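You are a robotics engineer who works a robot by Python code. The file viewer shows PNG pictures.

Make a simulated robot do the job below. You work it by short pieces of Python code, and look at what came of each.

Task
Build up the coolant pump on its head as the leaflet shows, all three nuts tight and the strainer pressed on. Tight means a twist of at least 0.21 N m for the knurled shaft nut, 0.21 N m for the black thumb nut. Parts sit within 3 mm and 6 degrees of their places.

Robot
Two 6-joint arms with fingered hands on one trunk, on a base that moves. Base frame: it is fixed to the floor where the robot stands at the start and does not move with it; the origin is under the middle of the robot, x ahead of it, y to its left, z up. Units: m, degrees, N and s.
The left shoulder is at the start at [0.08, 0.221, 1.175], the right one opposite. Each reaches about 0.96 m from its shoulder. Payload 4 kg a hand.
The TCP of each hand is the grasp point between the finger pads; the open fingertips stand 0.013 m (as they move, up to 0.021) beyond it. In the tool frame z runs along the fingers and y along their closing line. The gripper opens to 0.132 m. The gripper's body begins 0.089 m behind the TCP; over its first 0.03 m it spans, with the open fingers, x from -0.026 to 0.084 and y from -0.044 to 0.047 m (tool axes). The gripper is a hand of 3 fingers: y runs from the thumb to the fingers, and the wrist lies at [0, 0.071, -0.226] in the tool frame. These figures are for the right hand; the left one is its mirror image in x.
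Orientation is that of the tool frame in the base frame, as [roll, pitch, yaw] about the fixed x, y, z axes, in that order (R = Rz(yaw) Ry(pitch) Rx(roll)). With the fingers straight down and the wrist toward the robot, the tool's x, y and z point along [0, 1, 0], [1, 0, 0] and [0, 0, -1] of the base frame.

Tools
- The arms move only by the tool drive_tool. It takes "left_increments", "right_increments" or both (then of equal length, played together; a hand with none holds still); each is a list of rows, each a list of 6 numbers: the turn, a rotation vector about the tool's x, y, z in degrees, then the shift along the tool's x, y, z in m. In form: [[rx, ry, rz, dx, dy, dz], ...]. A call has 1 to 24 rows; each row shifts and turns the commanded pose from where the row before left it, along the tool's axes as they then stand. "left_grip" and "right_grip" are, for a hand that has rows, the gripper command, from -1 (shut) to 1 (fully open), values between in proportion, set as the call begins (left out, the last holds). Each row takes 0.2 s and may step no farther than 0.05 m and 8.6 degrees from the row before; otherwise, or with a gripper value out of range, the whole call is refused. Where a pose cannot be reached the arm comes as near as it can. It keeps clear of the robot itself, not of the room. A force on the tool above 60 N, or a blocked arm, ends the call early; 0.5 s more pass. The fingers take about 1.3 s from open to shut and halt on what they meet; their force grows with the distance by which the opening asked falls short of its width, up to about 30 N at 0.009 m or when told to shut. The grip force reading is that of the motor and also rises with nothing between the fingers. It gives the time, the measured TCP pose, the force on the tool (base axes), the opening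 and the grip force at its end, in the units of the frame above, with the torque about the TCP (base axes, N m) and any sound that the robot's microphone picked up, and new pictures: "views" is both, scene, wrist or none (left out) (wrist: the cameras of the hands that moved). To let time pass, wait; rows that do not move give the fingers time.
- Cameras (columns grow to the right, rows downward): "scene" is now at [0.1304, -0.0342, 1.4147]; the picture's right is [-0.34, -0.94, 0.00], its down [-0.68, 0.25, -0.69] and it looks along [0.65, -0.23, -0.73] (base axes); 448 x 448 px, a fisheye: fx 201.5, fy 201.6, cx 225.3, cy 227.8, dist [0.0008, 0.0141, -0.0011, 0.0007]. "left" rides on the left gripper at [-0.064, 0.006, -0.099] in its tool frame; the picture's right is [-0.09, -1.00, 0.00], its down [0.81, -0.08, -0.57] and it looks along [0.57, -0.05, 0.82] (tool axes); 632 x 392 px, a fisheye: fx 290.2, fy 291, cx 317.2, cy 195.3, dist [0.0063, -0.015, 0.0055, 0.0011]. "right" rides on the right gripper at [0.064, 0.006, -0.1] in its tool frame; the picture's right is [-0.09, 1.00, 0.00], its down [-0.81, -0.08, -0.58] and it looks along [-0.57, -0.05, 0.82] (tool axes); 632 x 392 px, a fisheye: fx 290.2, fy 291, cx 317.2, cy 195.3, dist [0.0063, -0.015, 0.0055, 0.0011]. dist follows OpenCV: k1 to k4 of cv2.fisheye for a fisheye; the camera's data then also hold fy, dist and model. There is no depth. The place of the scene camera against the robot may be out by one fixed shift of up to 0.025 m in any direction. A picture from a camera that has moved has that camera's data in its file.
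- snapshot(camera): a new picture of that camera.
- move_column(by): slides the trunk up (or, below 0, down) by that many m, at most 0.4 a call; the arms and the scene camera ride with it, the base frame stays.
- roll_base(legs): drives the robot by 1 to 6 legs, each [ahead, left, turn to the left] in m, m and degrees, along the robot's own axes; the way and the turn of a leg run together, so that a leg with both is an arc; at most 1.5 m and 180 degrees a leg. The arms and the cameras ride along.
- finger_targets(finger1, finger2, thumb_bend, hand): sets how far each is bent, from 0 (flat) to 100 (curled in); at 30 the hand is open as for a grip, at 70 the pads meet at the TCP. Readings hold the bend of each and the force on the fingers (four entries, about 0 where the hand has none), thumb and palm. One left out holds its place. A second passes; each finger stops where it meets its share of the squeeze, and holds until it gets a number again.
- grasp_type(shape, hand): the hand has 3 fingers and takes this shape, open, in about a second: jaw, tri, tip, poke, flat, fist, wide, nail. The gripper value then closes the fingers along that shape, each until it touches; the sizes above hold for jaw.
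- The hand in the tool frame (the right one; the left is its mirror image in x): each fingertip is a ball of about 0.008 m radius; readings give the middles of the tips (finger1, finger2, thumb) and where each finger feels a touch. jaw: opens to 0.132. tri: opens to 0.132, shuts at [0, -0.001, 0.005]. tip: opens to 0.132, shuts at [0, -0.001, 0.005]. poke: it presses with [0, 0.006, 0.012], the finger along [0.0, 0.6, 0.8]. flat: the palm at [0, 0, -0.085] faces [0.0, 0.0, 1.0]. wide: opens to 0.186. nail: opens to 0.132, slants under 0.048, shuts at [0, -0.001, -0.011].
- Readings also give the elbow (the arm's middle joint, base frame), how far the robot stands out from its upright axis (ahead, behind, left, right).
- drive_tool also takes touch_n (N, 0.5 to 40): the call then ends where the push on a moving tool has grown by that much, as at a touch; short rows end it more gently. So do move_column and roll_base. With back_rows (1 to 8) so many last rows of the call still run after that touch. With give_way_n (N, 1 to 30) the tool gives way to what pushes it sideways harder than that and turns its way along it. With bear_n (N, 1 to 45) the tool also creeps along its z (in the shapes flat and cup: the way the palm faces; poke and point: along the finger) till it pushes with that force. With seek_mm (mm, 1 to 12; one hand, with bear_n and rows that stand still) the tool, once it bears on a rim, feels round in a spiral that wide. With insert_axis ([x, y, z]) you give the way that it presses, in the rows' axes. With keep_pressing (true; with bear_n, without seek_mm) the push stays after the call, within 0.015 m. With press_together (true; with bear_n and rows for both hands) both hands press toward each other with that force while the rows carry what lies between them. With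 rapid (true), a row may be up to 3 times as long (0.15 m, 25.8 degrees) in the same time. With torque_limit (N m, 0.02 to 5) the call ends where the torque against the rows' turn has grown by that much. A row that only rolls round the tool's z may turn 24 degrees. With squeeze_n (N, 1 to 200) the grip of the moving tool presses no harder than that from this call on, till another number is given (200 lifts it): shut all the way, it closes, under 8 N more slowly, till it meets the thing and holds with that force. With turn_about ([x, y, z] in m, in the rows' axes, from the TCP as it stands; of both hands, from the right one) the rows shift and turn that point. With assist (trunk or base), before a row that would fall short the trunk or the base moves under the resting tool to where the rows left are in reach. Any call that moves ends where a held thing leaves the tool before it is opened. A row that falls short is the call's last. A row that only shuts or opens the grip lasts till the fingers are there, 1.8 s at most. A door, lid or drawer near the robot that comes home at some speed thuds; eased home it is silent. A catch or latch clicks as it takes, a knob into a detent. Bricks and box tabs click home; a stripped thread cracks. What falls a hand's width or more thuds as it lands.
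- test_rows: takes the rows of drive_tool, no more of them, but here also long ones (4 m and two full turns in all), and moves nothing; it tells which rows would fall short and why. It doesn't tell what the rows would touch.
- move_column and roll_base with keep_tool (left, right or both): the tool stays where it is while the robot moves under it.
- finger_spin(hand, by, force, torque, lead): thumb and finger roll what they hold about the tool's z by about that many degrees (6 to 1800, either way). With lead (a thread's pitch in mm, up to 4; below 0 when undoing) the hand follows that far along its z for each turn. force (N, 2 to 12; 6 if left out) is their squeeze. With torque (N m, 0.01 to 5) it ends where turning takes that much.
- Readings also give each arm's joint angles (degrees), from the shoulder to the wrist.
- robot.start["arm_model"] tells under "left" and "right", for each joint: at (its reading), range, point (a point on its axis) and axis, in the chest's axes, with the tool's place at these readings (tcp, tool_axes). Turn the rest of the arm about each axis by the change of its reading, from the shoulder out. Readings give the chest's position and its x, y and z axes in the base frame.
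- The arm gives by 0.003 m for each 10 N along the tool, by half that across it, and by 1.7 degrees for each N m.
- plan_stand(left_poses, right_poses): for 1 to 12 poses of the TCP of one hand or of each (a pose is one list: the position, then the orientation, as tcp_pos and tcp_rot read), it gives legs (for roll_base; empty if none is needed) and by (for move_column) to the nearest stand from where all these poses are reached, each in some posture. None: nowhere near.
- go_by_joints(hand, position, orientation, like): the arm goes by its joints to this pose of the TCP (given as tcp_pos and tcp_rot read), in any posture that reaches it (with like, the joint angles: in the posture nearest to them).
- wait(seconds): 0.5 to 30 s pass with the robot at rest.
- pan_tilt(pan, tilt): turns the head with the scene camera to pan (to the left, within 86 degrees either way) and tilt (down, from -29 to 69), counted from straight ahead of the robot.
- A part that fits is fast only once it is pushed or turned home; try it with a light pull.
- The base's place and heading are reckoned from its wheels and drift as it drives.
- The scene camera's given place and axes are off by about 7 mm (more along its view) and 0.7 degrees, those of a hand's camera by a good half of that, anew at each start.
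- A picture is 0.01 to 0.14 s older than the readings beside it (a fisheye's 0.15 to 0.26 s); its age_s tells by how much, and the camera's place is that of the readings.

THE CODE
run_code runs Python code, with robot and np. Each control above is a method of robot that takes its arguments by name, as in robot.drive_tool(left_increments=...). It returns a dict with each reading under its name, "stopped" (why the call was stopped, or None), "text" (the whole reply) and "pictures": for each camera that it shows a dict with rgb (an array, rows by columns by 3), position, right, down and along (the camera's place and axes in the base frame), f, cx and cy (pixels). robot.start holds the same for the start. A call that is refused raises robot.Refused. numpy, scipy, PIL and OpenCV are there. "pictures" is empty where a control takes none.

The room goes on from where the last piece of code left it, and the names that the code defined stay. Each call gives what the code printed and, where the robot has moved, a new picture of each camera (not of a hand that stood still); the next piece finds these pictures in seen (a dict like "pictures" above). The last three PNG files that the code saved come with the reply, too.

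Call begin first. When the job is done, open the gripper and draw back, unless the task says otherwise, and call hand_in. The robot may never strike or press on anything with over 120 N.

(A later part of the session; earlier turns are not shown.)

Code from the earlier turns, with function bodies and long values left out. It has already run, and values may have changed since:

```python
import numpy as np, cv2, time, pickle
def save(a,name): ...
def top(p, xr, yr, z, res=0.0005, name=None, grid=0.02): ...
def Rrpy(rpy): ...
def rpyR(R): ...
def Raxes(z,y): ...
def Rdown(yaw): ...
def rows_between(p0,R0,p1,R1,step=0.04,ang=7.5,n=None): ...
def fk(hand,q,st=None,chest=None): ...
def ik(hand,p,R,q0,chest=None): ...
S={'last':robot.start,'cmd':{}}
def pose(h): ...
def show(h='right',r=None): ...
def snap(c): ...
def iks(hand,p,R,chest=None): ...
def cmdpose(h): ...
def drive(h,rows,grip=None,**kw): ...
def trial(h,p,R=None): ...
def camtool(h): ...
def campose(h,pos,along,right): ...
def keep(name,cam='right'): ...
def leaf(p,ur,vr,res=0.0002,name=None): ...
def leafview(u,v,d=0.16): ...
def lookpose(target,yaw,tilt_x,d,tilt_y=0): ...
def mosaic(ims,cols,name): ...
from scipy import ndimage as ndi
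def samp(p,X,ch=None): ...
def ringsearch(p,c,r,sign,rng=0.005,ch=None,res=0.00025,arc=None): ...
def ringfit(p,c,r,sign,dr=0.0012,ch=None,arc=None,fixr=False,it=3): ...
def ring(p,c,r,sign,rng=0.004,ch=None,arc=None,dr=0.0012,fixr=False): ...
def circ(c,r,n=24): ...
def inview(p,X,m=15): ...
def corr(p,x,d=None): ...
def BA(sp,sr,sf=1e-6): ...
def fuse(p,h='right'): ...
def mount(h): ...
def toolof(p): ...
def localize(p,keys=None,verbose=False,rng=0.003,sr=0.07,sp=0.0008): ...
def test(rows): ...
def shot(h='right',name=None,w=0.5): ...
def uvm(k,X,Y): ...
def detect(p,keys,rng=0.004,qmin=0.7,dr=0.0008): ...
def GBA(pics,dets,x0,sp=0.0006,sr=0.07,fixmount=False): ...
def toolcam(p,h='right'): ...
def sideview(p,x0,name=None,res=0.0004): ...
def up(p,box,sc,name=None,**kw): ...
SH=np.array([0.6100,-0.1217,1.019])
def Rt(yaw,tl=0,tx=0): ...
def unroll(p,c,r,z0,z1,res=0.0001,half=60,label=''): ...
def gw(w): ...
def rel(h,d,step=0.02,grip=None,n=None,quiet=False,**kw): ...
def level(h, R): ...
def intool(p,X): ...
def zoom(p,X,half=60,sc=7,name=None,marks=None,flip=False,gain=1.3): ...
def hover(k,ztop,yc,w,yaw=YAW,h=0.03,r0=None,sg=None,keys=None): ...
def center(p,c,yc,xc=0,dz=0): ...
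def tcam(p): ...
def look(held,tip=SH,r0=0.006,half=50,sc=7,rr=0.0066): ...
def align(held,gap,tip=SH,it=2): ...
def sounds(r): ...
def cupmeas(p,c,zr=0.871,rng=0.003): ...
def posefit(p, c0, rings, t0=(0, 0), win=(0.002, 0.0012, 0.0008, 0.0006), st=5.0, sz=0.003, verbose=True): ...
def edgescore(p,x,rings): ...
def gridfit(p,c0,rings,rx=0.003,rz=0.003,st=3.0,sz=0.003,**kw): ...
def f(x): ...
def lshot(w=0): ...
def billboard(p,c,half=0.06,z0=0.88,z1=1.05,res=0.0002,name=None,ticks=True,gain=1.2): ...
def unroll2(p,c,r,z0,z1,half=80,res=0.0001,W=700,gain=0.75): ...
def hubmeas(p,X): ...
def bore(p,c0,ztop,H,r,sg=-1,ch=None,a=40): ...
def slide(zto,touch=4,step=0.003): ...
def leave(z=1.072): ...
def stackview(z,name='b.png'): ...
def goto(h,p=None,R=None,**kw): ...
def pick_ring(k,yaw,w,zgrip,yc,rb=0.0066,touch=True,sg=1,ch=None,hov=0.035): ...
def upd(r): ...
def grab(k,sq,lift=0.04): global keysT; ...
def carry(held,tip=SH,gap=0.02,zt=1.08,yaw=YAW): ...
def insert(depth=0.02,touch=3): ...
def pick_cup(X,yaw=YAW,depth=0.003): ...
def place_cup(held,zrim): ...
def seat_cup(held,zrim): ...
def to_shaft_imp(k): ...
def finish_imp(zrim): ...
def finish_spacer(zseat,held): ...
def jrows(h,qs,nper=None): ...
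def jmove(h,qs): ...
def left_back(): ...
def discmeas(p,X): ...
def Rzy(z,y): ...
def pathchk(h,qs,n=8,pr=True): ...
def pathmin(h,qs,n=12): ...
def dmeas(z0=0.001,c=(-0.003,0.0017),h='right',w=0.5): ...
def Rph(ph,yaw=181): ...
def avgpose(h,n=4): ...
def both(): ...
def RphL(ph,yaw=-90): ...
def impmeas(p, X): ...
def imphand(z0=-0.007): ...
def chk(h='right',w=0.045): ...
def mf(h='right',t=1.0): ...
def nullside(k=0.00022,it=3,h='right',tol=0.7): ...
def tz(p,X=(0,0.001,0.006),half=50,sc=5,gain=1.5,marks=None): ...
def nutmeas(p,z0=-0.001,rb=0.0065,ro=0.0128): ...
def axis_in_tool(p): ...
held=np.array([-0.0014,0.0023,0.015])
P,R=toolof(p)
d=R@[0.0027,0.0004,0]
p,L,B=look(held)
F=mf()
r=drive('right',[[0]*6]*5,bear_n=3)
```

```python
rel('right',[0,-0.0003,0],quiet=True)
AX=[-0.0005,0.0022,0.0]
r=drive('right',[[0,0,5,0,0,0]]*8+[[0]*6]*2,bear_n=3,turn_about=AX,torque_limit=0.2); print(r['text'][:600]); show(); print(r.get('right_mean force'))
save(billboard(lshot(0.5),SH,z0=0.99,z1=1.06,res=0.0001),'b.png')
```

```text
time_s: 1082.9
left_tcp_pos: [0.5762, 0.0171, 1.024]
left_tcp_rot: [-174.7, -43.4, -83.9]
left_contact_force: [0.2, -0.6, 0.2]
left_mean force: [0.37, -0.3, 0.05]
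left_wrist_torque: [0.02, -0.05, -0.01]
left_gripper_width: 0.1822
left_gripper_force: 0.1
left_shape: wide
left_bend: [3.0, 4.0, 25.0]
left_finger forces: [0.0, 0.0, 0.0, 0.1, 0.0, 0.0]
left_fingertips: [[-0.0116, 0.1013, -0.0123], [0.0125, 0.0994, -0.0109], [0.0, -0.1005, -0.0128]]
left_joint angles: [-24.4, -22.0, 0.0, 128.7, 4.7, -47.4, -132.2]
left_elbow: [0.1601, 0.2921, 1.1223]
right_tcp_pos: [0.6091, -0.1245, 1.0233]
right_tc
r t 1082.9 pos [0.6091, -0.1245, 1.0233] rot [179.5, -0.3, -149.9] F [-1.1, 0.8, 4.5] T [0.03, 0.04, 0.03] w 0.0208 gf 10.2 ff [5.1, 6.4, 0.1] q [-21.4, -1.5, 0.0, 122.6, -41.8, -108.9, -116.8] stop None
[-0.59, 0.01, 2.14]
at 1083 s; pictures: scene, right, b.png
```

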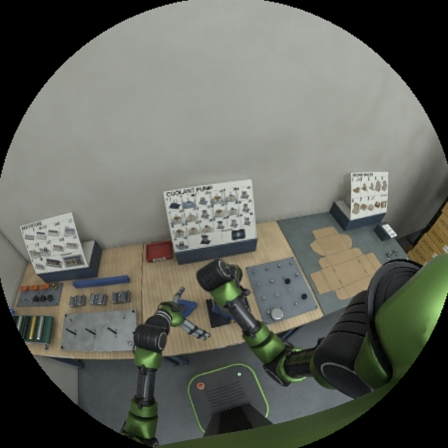

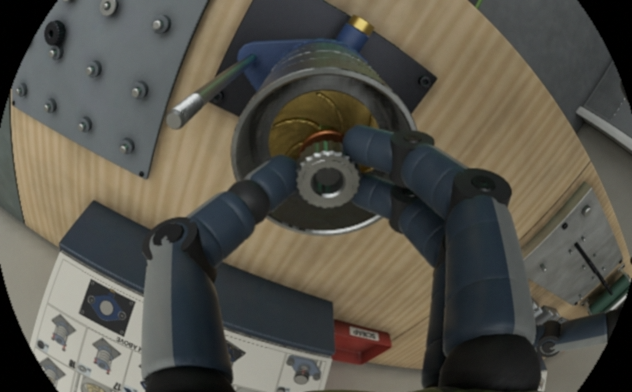

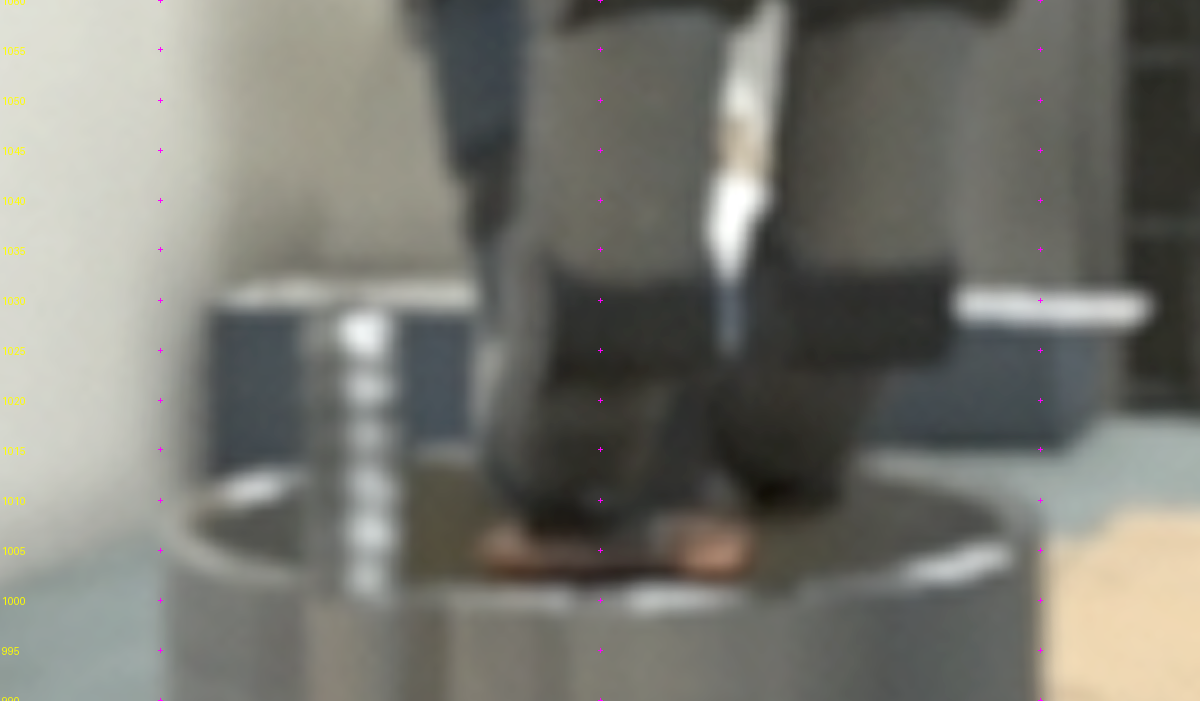

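```python
SHa=np.array([0.6097,-0.1224]); NL=[]
def yawof(h='right'):
    R=pose(h)[1]; return np.degrees(np.arctan2(R[1,1],R[0,1]))%360
def stroke(axis,AX,y0=178,deg=60,wopen=0.031,sq=10,bear=2.5,tl=0.15,z=None,per=6):
    drive('right',[[0]*6],gw(wopen))
    P,_=pose('right'); R=Rt(y0); z=P[2] if z is None else z
    goto('right',np.r_[axis-(R@AX)[:2],z],R,ang=8,quiet=True)
    P,Rm=pose('right'); e=np.r_[axis-(R@AX)[:2],z]-P
    if np.linalg.norm(e)>0.0012: rel('right',e,quiet=True)
    r=drive('right',[[0]*6],-1,squeeze_n=sq); ya=yawof(); w=r['right_gripper_width']; F0=r['right_contact_force']
    n=int(round(deg/per))
    r=drive('right',[[0,0,per,0,0,0]]*n+[[0]*6]*2,bear_n=bear,turn_about=list(map(float,AX)),torque_limit=tl)
    print('turned %.0f'%(ya-yawof()),'w',w,'F0',F0,'z',r['right_tcp_pos'][2],'F',r.get('right_mean force',r['right_contact_force']),'T',r['right_wrist_torque'],r['stopped'])
    return r
for i in range(3):
    r=stroke(SHa,AX)
    if r['stopped']: break
drive('right',[[0]*6],gw(0.031)); P,_=pose('right'); R=Rt(178); goto('right',np.r_[SHa-(R@AX)[:2],P[2]],R,ang=8)
p=shot(); c=nutmeas(p,-0.002); save(billboard(lshot(),SH,z0=0.99,z1=1.06,res=0.0001),'b.png')
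```

```text
turned 60 w 0.0215 F0 [-0.5, -0.9, 0.0] z 1.0226 F [1.65, 0.04, 2.01] T [0.05, 0.01, 0.0] None
turned 60 w 0.0199 F0 [-1.0, -0.2, -0.2] z 1.0185 F [-0.1, 1.21, 1.82] T [0.04, 0.02, 0.05] None
turned 60 w 0.0184 F0 [1.3, -0.1, -0.9] z 1.0146 F [1.51, 1.12, 0.07] T [-0.01, -0.02, 0.0] None
r t 1111.1 pos [0.6141, -0.1248, 1.0139] rot [-179.9, -0.1, -91.9] F [0.0, 0.3, 0.3] T [0.01, 0.0, -0.02] w 0.03 gf 0.0 ff [0.0, 0.0, 0.0] q [-13.5, -9.9, 0.0, 129.1, -10.3, -80.3, -166.1] stop None
nut top bore [-3.793 -0.157 -2.   ] 6.72 0.38
at 1112 s; pictures: scene, right, b.png
```

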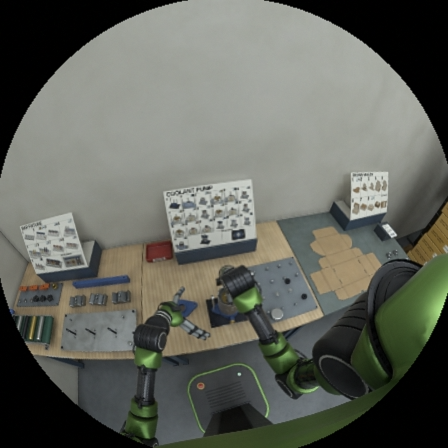

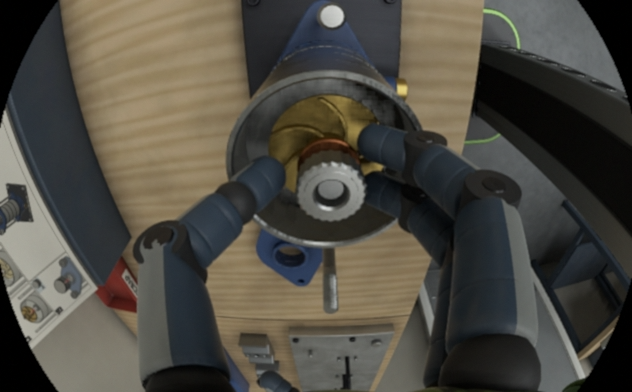

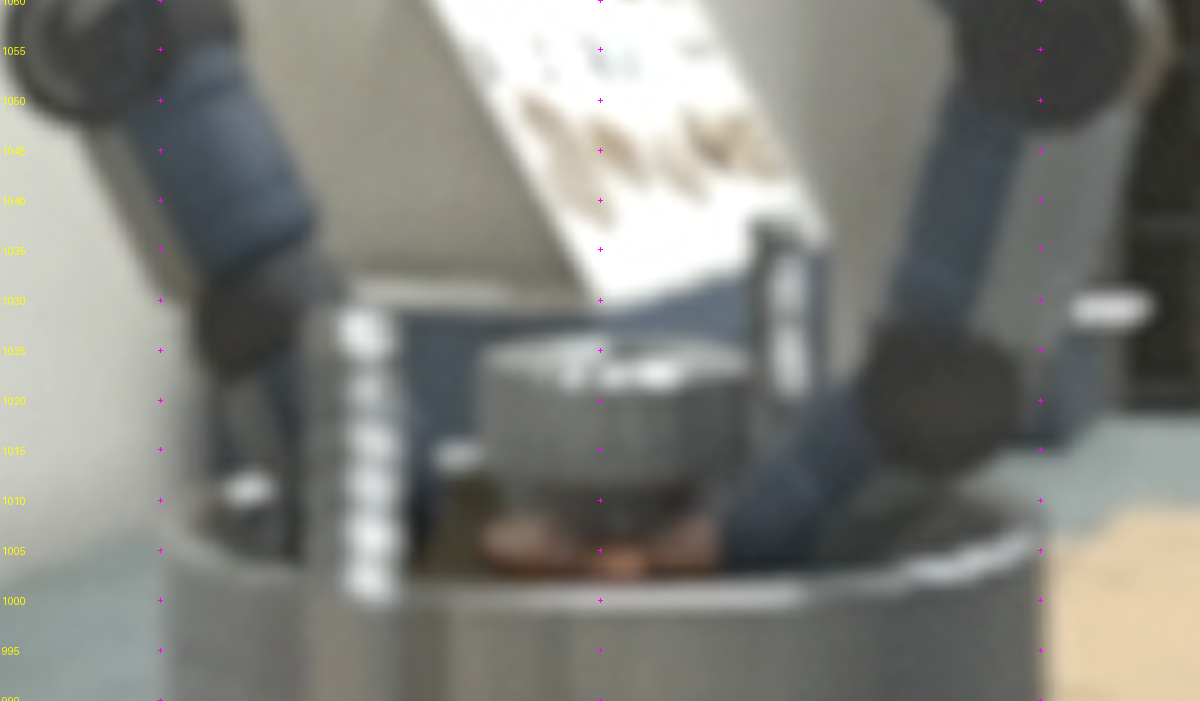

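```python
def stroke(axis,AX,z,y0=178,deg=60,wopen=0.031,sq=10,tl=0.12,per=6,pitch=0.00175,opened=False):
    if not opened: drive('right',[[0]*6],gw(wopen))
    R=Rt(y0); tgt=np.r_[axis-(R@AX)[:2],z]
    goto('right',tgt,R,ang=8,quiet=True); upd(robot.wait(seconds=0.5))
    e=tgt-pose('right')[0]
    if np.linalg.norm(e)>0.001: rel('right',e*0.8,quiet=True)
    r=drive('right',[[0]*6],-1,squeeze_n=sq); ya=yawof(); w=r['right_gripper_width']; F0=r['right_contact_force']
    n=int(round(deg/per))
    r=drive('right',[[0,0,per,0,0,pitch*per/360]]*n+[[0]*6]*2,turn_about=list(map(float,AX)),torque_limit=tl)
    print('turned %.0f'%(ya-yawof()),'w',w,r['right_gripper_width'],'F0',F0,'z',r['right_tcp_pos'][2],'F',r.get('right_mean force',r['right_contact_force']),'T',r['right_wrist_torque'],r['stopped'])
    return r
def nutview(axis,z,y0=178,X=SH,z0=0.995,z1=1.04,wopen=0.031):
    drive('right',[[0]*6],gw(wopen)); R=Rt(y0); goto('right',np.r_[axis-(R@AX)[:2],z],R,ang=8,quiet=True)
    return billboard(lshot(0.5),X,z0=z0,z1=z1,res=0.0001)
rel('right',[0,0,0.0085],step=0.003,quiet=True)
v0=nutview(SHa,1.0225)
for i in range(4):
    r=stroke(SHa,AX,1.0222-0.0003*i,opened=(i==0))
    if r['stopped']: break
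v1=nutview(SHa,1.0215); save(np.vstack([v0,v1]),'b.png')
```

```text
turned 60 w 0.0191 0.0192 F0 [0.6, -0.4, 0.5] z 1.021 F [-1.84, 0.06, -0.02] T [0.02, 0.02, 0.02] None
turned 60 w 0.0213 0.0207 F0 [-0.3, 0.3, -0.3] z 1.0209 F [-2.66, -0.99, -0.06] T [0.02, -0.02, 0.05] None
turned 60 w 0.0203 0.0202 F0 [0.1, -0.5, -0.5] z 1.0209 F [-0.57, 1.5, -0.08] T [0.03, -0.01, 0.06] None
turned 60 w 0.0206 0.0206 F0 [-0.3, -0.5, 0.4] z 1.0223 F [1.29, 1.69, -0.38] T [0.02, -0.03, 0.05] None
at 1147 s; pictures: scene, right, b.png
```

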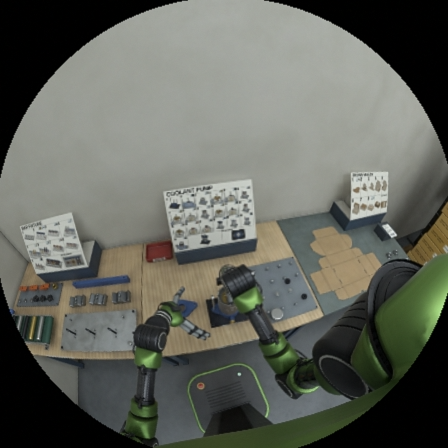

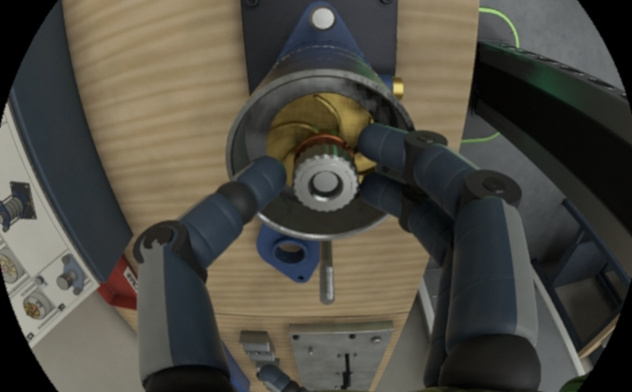

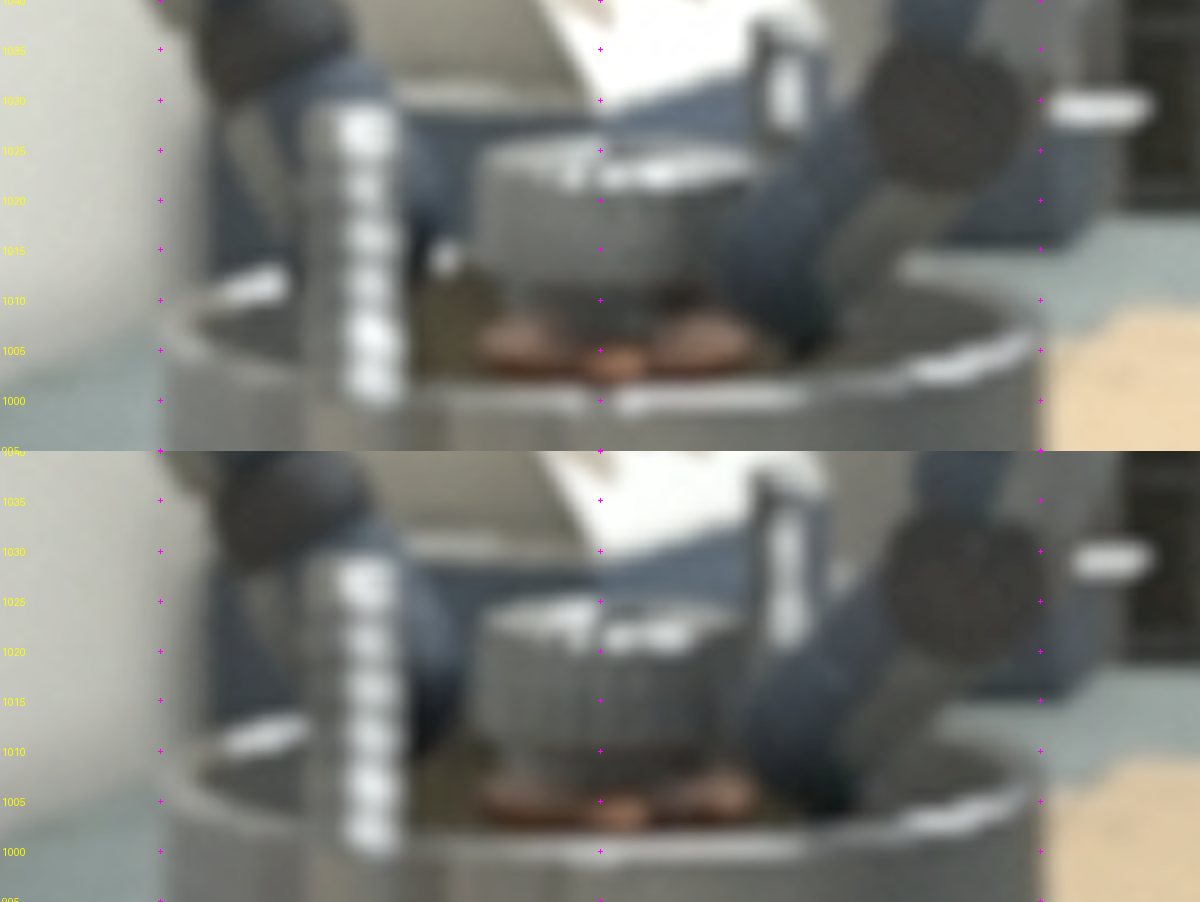

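```python
for i in range(8):
    r=stroke(SHa,AX,max(1.0215-0.0003*i,1.0205),opened=(i==0),sq=12,tl=0.12)
    if r['stopped'] or r['right_wrist_torque'][2]>0.11: break
print(r['text'][-400:]); print(r.get('right_touch'))
```

```text
turned 60 w 0.0213 0.0203 F0 [-1.2, -0.2, 0.1] z 1.0214 F [-1.61, 1.37, 0.2] T [0.03, 0.01, 0.04] None
turned 60 w 0.0207 0.02 F0 [-0.7, 0.2, 0.4] z 1.0205 F [-2.31, -0.28, -0.35] T [0.04, 0.05, 0.06] None
turned 60 w 0.0201 0.0202 F0 [0.2, 0.1, -0.1] z 1.0228 F [0.3, 1.02, -0.01] T [0.03, -0.02, 0.02] None
turned 60 w 0.0198 0.0198 F0 [0.4, 1.7, -0.4] z 1.0199 F [0.07, 1.13, 0.2] T [0.01, 0.02, 0.0] None
turned 60 w 0.021 0.0206 F0 [1.3, -0.1, -0.7] z 1.0196 F [2.22, -2.08, 0.1] T [0.01, 0.03, 0.02] None
turned 60 w 0.0201 0.0197 F0 [0.4, 0.8, 0.5] z 1.0217 F [0.01, 1.8, -0.58] T [0.05, 0.01, 0.08] None
turned 60 w 0.0214 0.0211 F0 [0.0, 0.2, 0.4] z 1.0188 F [-0.12, 1.39, -0.13] T [-0.01, 0.03, 0.05] None
turned 60 w 0.0176 0.0179 F0 [0.3, 2.1, 1.1] z 1.0206 F [-1.93, 0.81, -0.44] T [-0.01, 0.02, 0.08] None
 -109.3, -114.7]
right_elbow: [0.2866, -0.1795, 1.1066]
right joints allow a turn about the tool's z of: [10.0, -60.0]
trunk travel left (down, up): [-0.735, 0.105]
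robot x, y, heading: [0.1782, 0.0295, 0.5]
stands out: [0.51, 0.29, 0.334, 0.314]
chest position: [0.1785, 0.0296, 1.4822]
chest axes: [[1.0, 0.0065, -0.001], [-0.0065, 1.0, -0.0002], [0.001, 0.0002, 1.0]]
head pan, tilt: [-19.8, 46.4]
[[0.0071, 0.0113, 0.0042], [-0.0088, 0.0142, 0.0062], [-0.001, -0.0122, 0.0039]]
at 1208 s; pictures: scene, right
```

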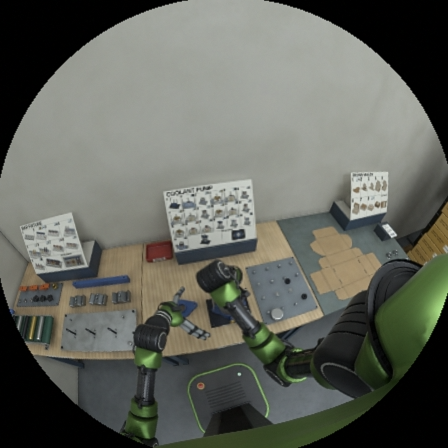

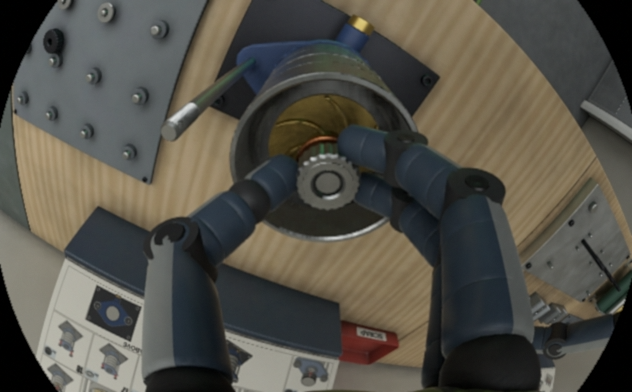

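```python
print([ (upd(robot.wait(seconds=0.5))['right_wrist_torque'][2]) for _ in range(5)])
v2=nutview(SHa,1.0205); save(np.vstack([v1,v2]),'b.png')
p=shot(); save(tz(p,(0,0.002,0),60,6),'a.png')
```

```text
[0.08, 0.06, 0.07, 0.07, 0.05]
at 1215 s; pictures: scene, right, b.png, a.png
```

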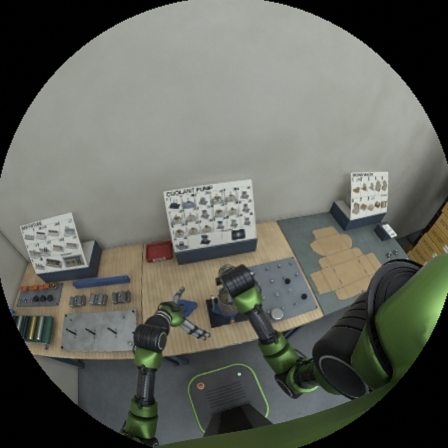

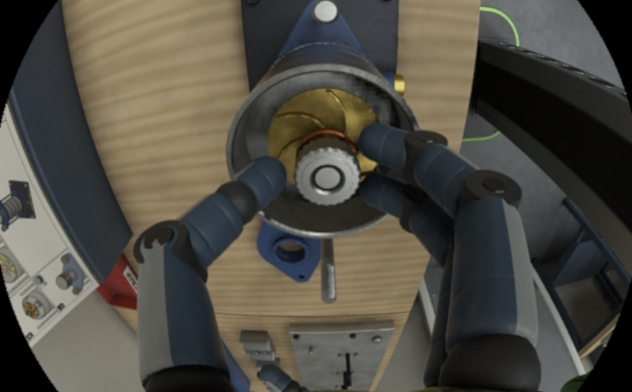

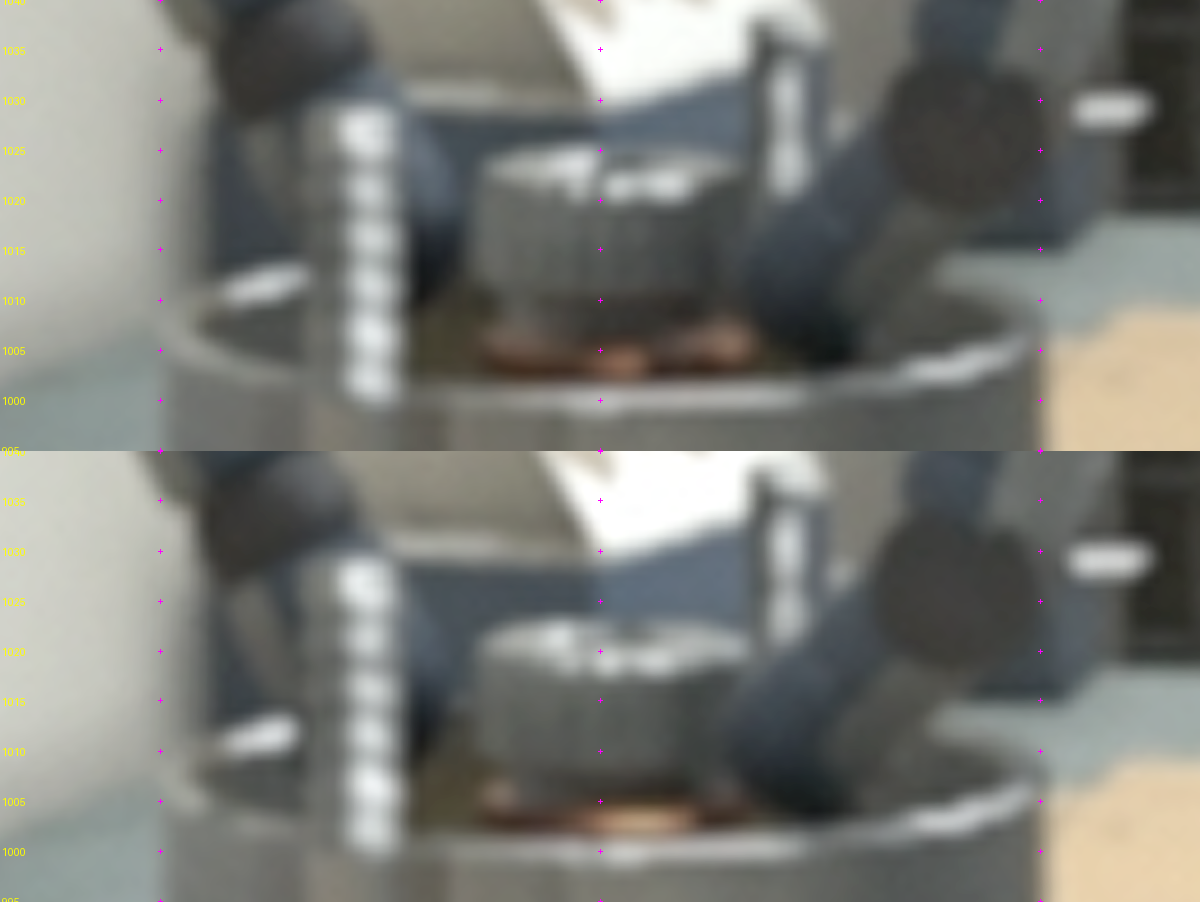

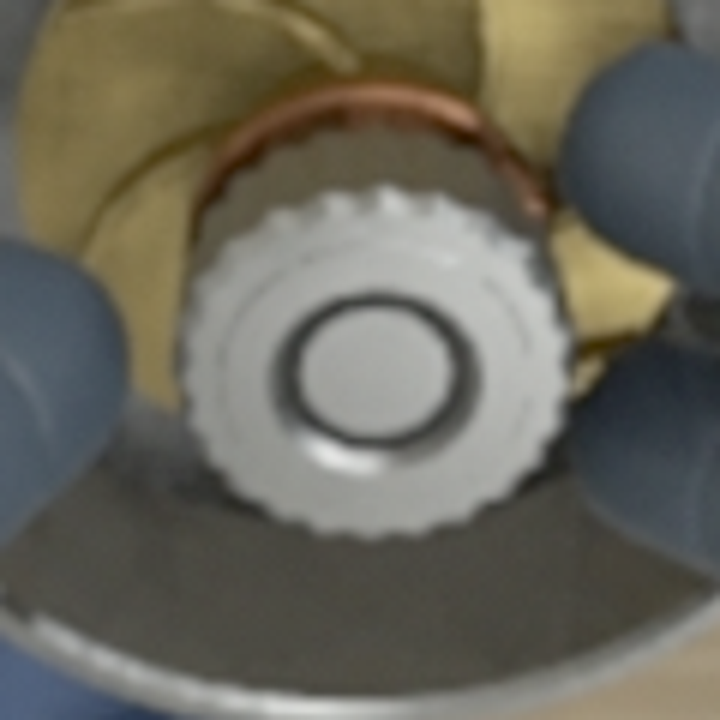

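```python
def tq(n=4):
    return float(np.mean([upd(robot.wait(seconds=0.5))['right_wrist_torque'][2] for _ in range(n)]))
def tighten(AX,target=0.33,sq=26,maxdeg=57,per=3):
    T0=tq(4)
    r=drive('right',[[0]*6],-1,squeeze_n=12); r=drive('right',[[0]*6]*2,-1,squeeze_n=sq); ya=yawof()
    print('bias',round(T0,3),'w',r['right_gripper_width'],'gf',r['right_gripper_force'],'T',round(tq(2),3),r.get('right_touch'))
    d=0;T=0
    while d<maxdeg:
        r=drive('right',[[0,0,per/2,0,0,0]]*2+[[0]*6],turn_about=list(map(float,AX)),torque_limit=0.2); d+=per
        T=tq(2); print(d,'%.1f'%(ya-yawof()),'T %.3f'%T,S['last']['right_mean force'],S['last']['right_gripper_width'],r['stopped'] or '')
        if T>=target-0.02:
            T=tq(4); print('  again %.3f'%T)
            if T>=target-0.015: break
    return T
T=tighten(AX)
```

```text
bias 0.013 w 0.0204 gf 26.2 T -0.01 [[0.0074, 0.0134, 0.0057], [-0.008, 0.0136, 0.0049], [-0.0002, -0.0111, 0.003]]
3 2.7 T 0.035 [1.99, -2.25, -0.27] 0.0204 
6 5.6 T 0.050 [2.83, -2.87, 0.11] 0.0204 
9 8.8 T 0.090 [2.83, -2.56, 0.08] 0.0204 
12 11.9 T 0.040 [2.55, -2.81, -0.09] 0.0205 
15 14.9 T 0.065 [-0.91, -1.4, 0.05] 0.0203 
18 17.8 T 0.070 [0.04, -1.25, 0.18] 0.0202 
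21 21.0 T 0.060 [2.1, -2.36, 0.14] 0.0202 
24 23.9 T 0.080 [-0.5, -2.27, -0.11] 0.0202 
27 26.8 T 0.045 [-0.69, -1.5, 0.21] 0.0202 
30 30.0 T 0.065 [-0.29, -1.41, 0.25] 0.0202 
33 32.7 T 0.060 [1.75, -2.42, 0.29] 0.0202 
36 35.8 T 0.055 [-0.67, -1.56, -0.2] 0.0202 
39 38.5 T 0.090 [-0.49, -1.38, -0.19] 0.0202 
42 41.8 T 0.065 [-1.06, -2.69, 0.2] 0.0202 
45 44.8 T 0.090 [-1.62, -3.22, -0.26] 0.0202 
48 47.7 T 0.090 [-2.21, -4.22, 0.04] 0.0202 
51 50.9 T 0.060 [1.07, -4.08, 0.3] 0.0201 
54 53.8 T 0.070 [-1.64, -3.11, -0.08] 0.0201 
57 56.9 T 0.045 [-2.01, -3.96, -0.24] 0.0201
at 1256 s; pictures: scene, right
```

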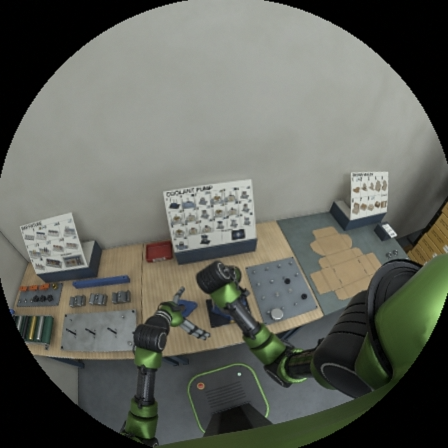

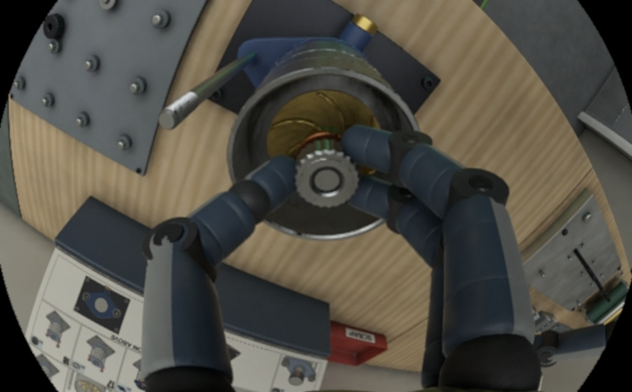

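```python
pa=p
v3=nutview(SHa,1.0205); pb=shot(w=0)
r=stroke(SHa,AX,1.0205,opened=True,sq=20,tl=0.15); T=tq(4); print('T',T)
v4=nutview(SHa,1.0205); pc=shot(w=0); save(np.vstack([v2,v3,v4]),'b.png')
mosaic([tz(q,(0,0.002,0.015),75,4) for q in (pa,pb,pc)],3,'a.png')
```

```text
turned 60 w 0.0212 0.0211 F0 [2.3, -0.8, 0.5] z 1.0194 F [0.45, 1.14, 0.06] T [0.03, 0.03, 0.11] None
T 0.0575
at 1276 s; pictures: scene, right, b.png, a.png
```

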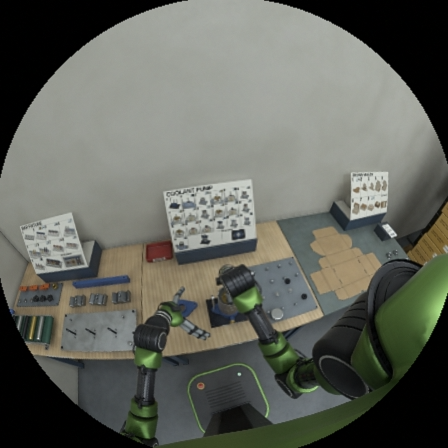

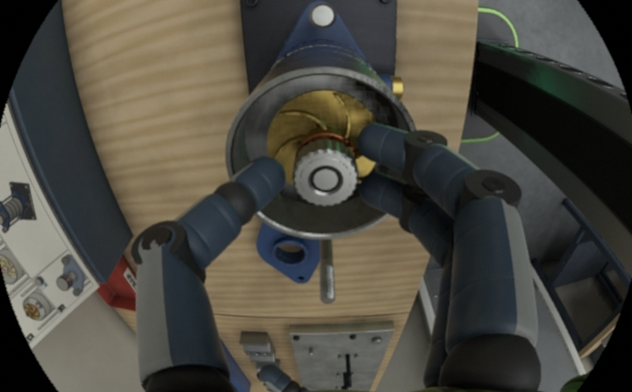

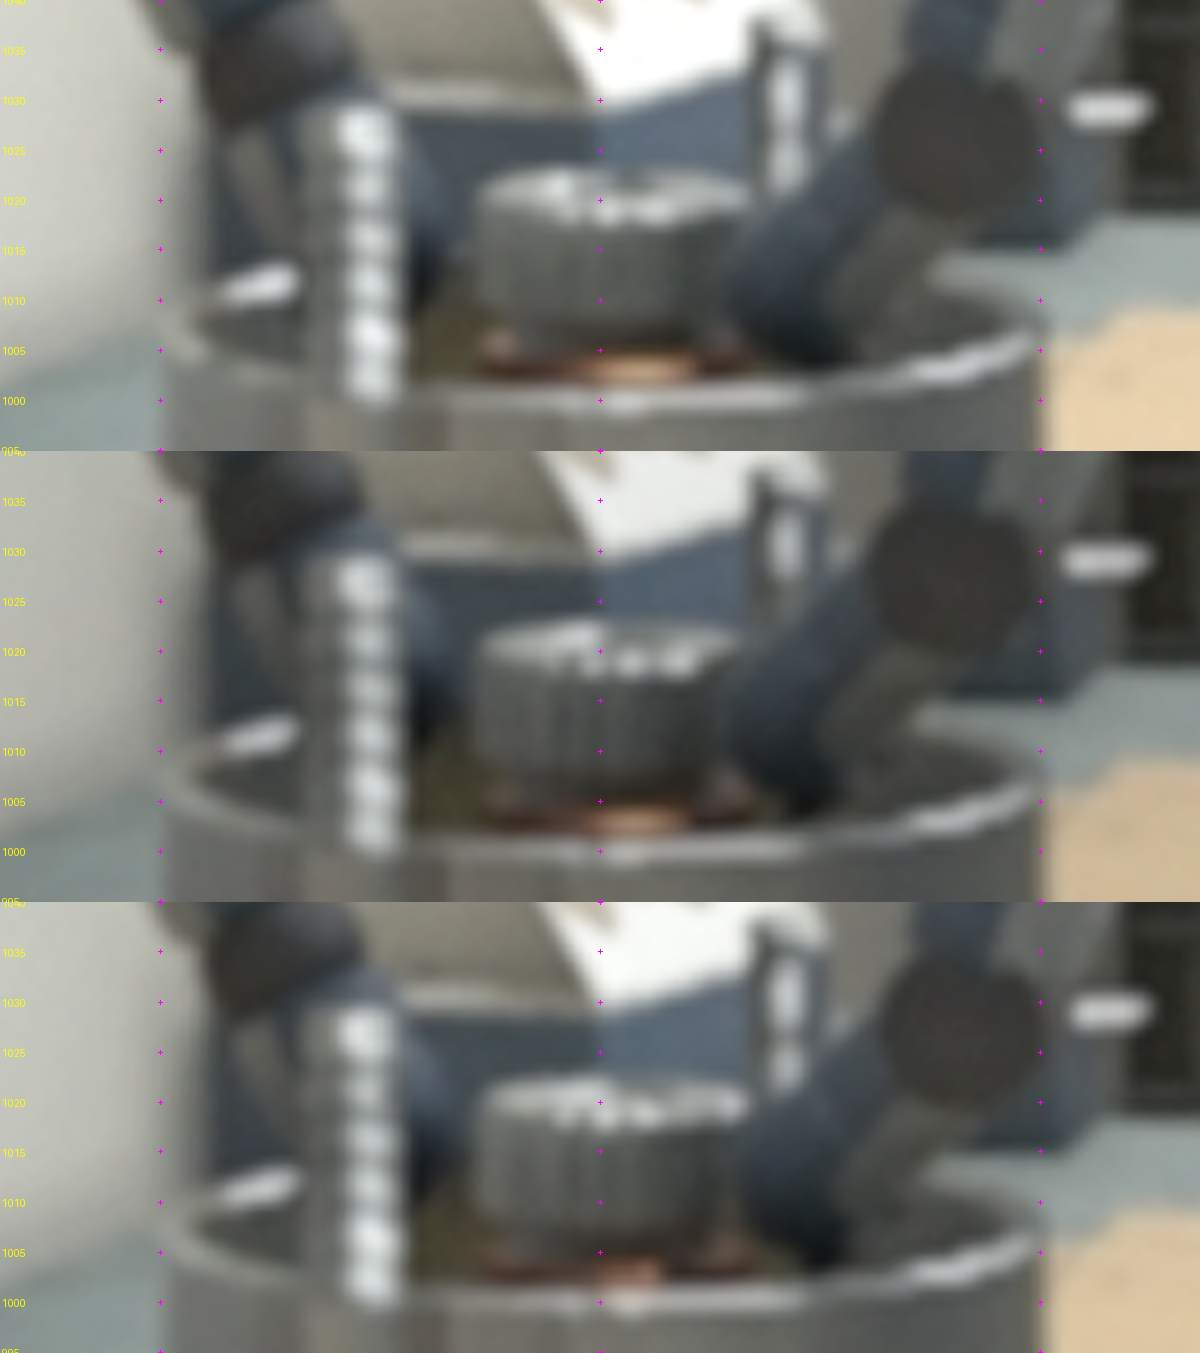

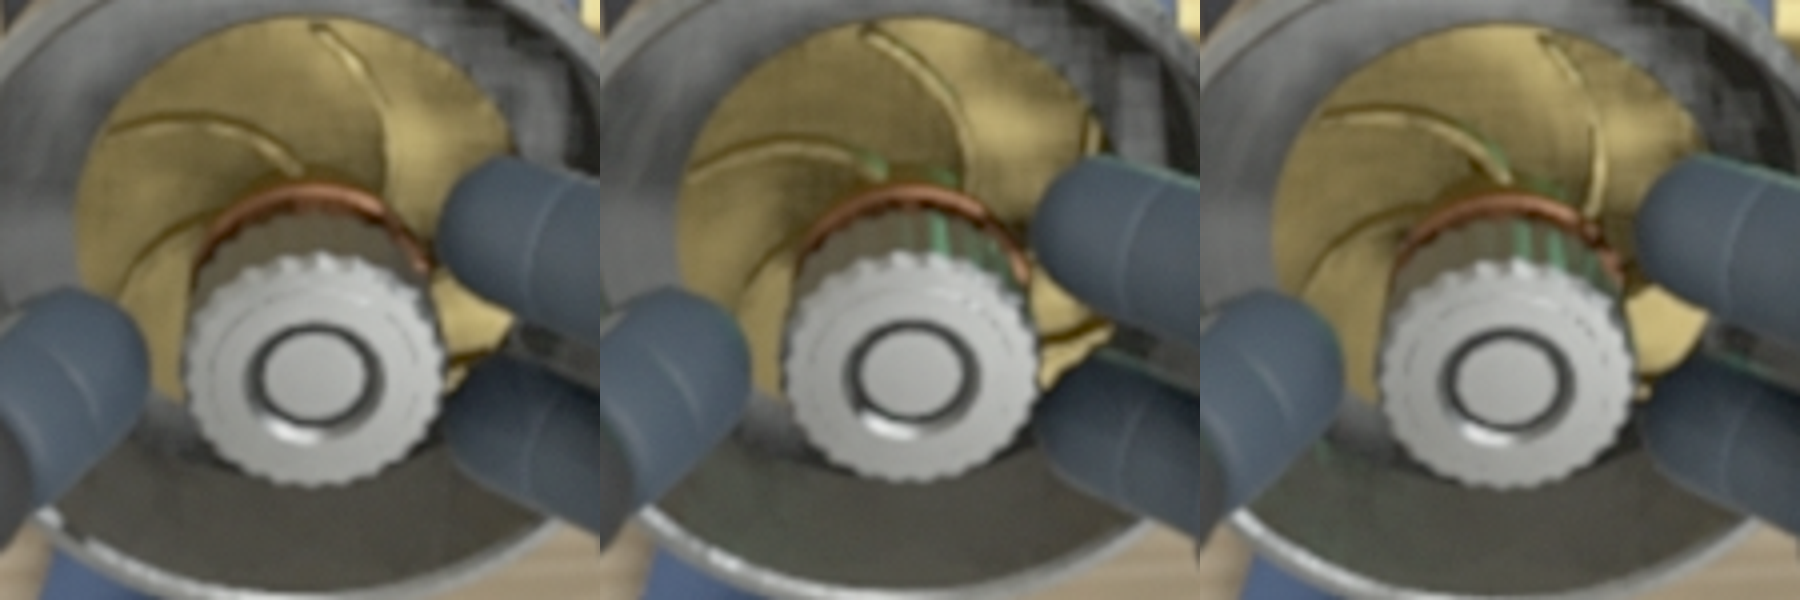

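```python
for i in range(4):
    r=stroke(SHa,AX,1.0203,opened=(i==0),sq=22,tl=0.18,per=4); T=tq(4); print('T',T)
    if r['stopped'] or T>0.15: break
```

```text
turned 21 w 0.021 0.0207 F0 [0.0, 1.7, 0.1] z 1.0209 F [-0.9, 1.5, 0.9] T [0.05, 0.07, 0.11] stopped in row 7 (right hand): the torque grew by the amount asked; the commanded pose is now the measured one
T 0.09000000000000001
at 1283 s; pictures: scene, right
```

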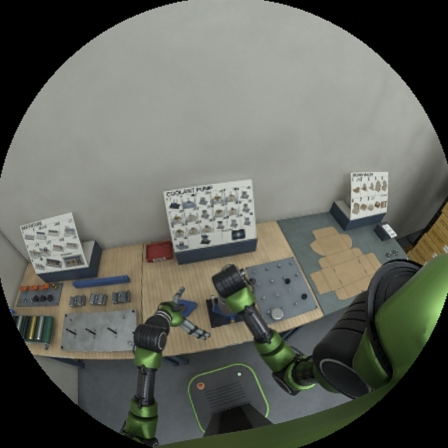

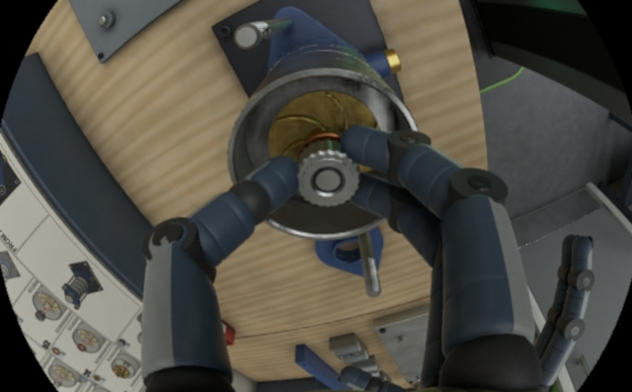

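```python
def steps(AX,target=0.33,maxdeg=36,per=2):
    ya=yawof(); d=0
    while d<maxdeg:
        r=drive('right',[[0,0,per/2,0,0,0]]*2,turn_about=list(map(float,AX))); d+=per; Tp=r['right_wrist_torque'][2]
        T=tq(2); print(d,'%.1f'%(ya-yawof()),'Tend',Tp,'T %.3f'%T,S['last']['right_mean force'],S['last']['right_gripper_width'],r['stopped'] or '')
        if T>=target-0.02:
            T=tq(4); print('  again %.3f'%T)
            if T>=target-0.02: break
    return T
drive('right',[[0]*6]*2,-1,squeeze_n=28); T=steps(AX); print(S['last'].get('right_touch'))
```

```text
2 1.8 Tend 0.08 T 0.060 [-2.26, 2.91, -0.12] 0.0209 
4 3.9 Tend 0.09 T 0.070 [0.45, 1.88, 2.05] 0.0209 
6 5.7 Tend 0.09 T 0.055 [-0.09, 1.73, -0.01] 0.0206 
8 7.9 Tend 0.13 T 0.080 [-0.65, 0.06, -0.04] 0.0206 
10 9.5 Tend 0.11 T 0.090 [-3.39, 0.85, 0.15] 0.0207 
12 11.7 Tend 0.13 T 0.085 [-3.11, 2.04, 0.07] 0.0207 
14 13.8 Tend 0.13 T 0.105 [-3.08, 2.83, 0.46] 0.0207 
16 15.5 Tend 0.14 T 0.090 [-3.19, 2.37, -0.13] 0.0207 
18 17.5 Tend 0.13 T 0.055 [0.01, 1.85, 0.11] 0.0207 
20 19.5 Tend 0.1 T 0.095 [0.37, 2.32, 0.16] 0.0207 
22 21.6 Tend 0.16 T 0.095 [-1.68, 2.84, 0.31] 0.0207 
24 23.8 Tend 0.17 T 0.115 [-2.5, 2.66, -0.27] 0.0207 
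26 25.3 Tend 0.16 T 0.105 [-2.36, 3.13, 0.38] 0.0207 
28 27.5 Tend 0.15 T 0.120 [-2.53, 3.25, -0.13] 0.0207 
30 29.5 Tend 0.13 T 0.115 [-2.54, 3.14, 0.86] 0.0206 
32 31.4 Tend 0.18 T 0.105 [-2.7, 3.69, 1.38] 0.0206 
34 33.5 Tend 0.14 T 0.135 [-2.43, 3.15, -0.35] 0.0205 
36 35.8 Tend 0.15 T 0.075 [-2.6, 3.38, 0.87] 0.0205 
[[0.0089, 0.0114, 0.0046], [-0.0092, 0.0123, 0.0038], [0.0002, -0.0122, 0.0036]]
at 1316 s; pictures: scene, right
```

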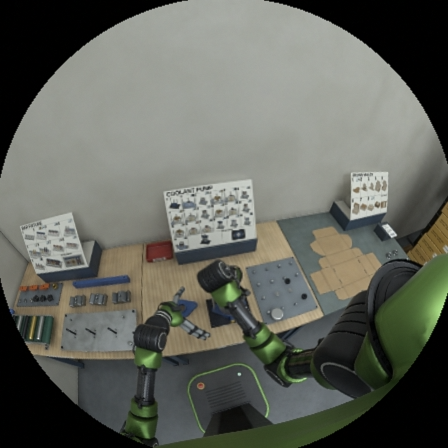

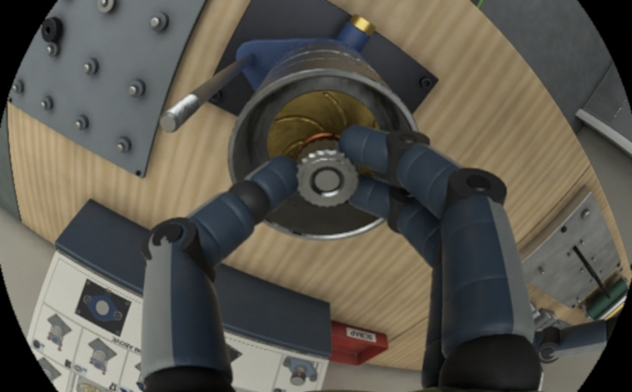

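```python
def teeth(p,c,r=0.0125,N=24,arc=(110,250)):
    q=tcam(p); a=np.radians(np.arange(arc[0],arc[1],0.5)); best=None
    I=np.mean([samp(q,np.array(c)+np.stack([rr*np.cos(a),rr*np.sin(a),0*a],1)) for rr in (r-0.0003,r,r+0.0003)],0)
    I=I-ndi.gaussian_filter1d(I,20); z=(I*np.hanning(len(I))*np.exp(-1j*N*a)).sum()/len(a)
    return np.degrees(-np.angle(z))/N,abs(z)
def steps(AX,target=0.33,maxdeg=56,per=4,c=None,r_=0.0125,N=24):
    ya=yawof(); d=0; out=[]
    while d<maxdeg:
        r=drive('right',[[0,0,per/2,0,0,0]]*2,turn_about=list(map(float,AX))); d+=per; Tp=r['right_wrist_torque'][2]
        T=tq(1); p=shot(w=0); out.append(p)
        print(d,'%.1f'%(ya-yawof()),'Tend',Tp,'T %.3f'%T,S['last']['right_contact_force'],S['last']['right_gripper_width'],np.round(teeth(p,c,r_,N),1) if c is not None else '',r['stopped'] or '')
        if T>=target-0.03:
            T=tq(4); print('  again %.3f'%T)
            if T>=target-0.03: break
    return T,out
v5=nutview(SHa,1.0203)
drive('right',[[0]*6],-1,squeeze_n=12); drive('right',[[0]*6]*2,-1,squeeze_n=28)
p=shot(); c,rr,q=ring(tcam(p),[-0.001,0.002,-0.0005],0.0128,-1,0.003,arc=np.arange(100,261,4),fixr=True); print(c,rr,q,[ (N,np.round(teeth(p,c,N=N),1)) for N in (20,22,24,26,28,30)])
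T,out=steps(AX,c=c)
mosaic([tz(q,(0,0.002,0.005),60,3) for q in ([p]+out)[:10]],5,'a.png')
```

```text
[-0.002  0.003 -0.001] 0.0128 1.0 [(20, array([1.9, 0.2])), (22, array([1.1, 1.7])), (24, array([0.9, 2.4])), (26, array([0.7, 1.4])), (28, array([0.5, 0.2])), (30, array([-4.7,  0.2]))]
4 3.7 Tend 0.08 T 0.080 [0.9, 1.6, 0.8] 0.0197 [-3.2  0.7] 
8 7.9 Tend 0.08 T 0.050 [-1.5, -3.3, -0.5] 0.0197 [-4.  0.] 
12 11.7 Tend 0.11 T 0.110 [-2.2, -2.5, 0.2] 0.0196 [7.3 0. ] 
16 15.8 Tend 0.18 T 0.190 [-2.6, -3.3, -0.4] 0.0196 [1.4 0. ] 
20 19.7 Tend 0.19 T 0.190 [-2.0, -3.6, 0.2] 0.0195 [-4.3  0. ] 
24 23.9 Tend 0.26 T 0.290 [-1.5, -4.4, 0.3] 0.0194 [3.5 0.1] 
28 27.8 Tend 0.14 T 0.120 [-5.3, -7.0, 0.4] 0.0194 [5.7 0. ] 
32 32.0 Tend 0.17 T 0.140 [-7.5, -6.0, -0.4] 0.0193 [5.4 0.3] 
36 35.6 Tend 0.19 T 0.220 [-6.6, -6.5, -0.4] 0.0187 [-5.8  0.8] 
40 39.6 Tend 0.26 T 0.280 [-7.8, -8.1, 0.4] 0.0189 [7.5 0.5] 
44 43.5 Tend 0.34 T 0.340 [-8.0, -8.7, -0.2] 0.0188 [4.3 0.2] 
  again 0.330
at 1340 s; pictures: scene, right, a.png
```

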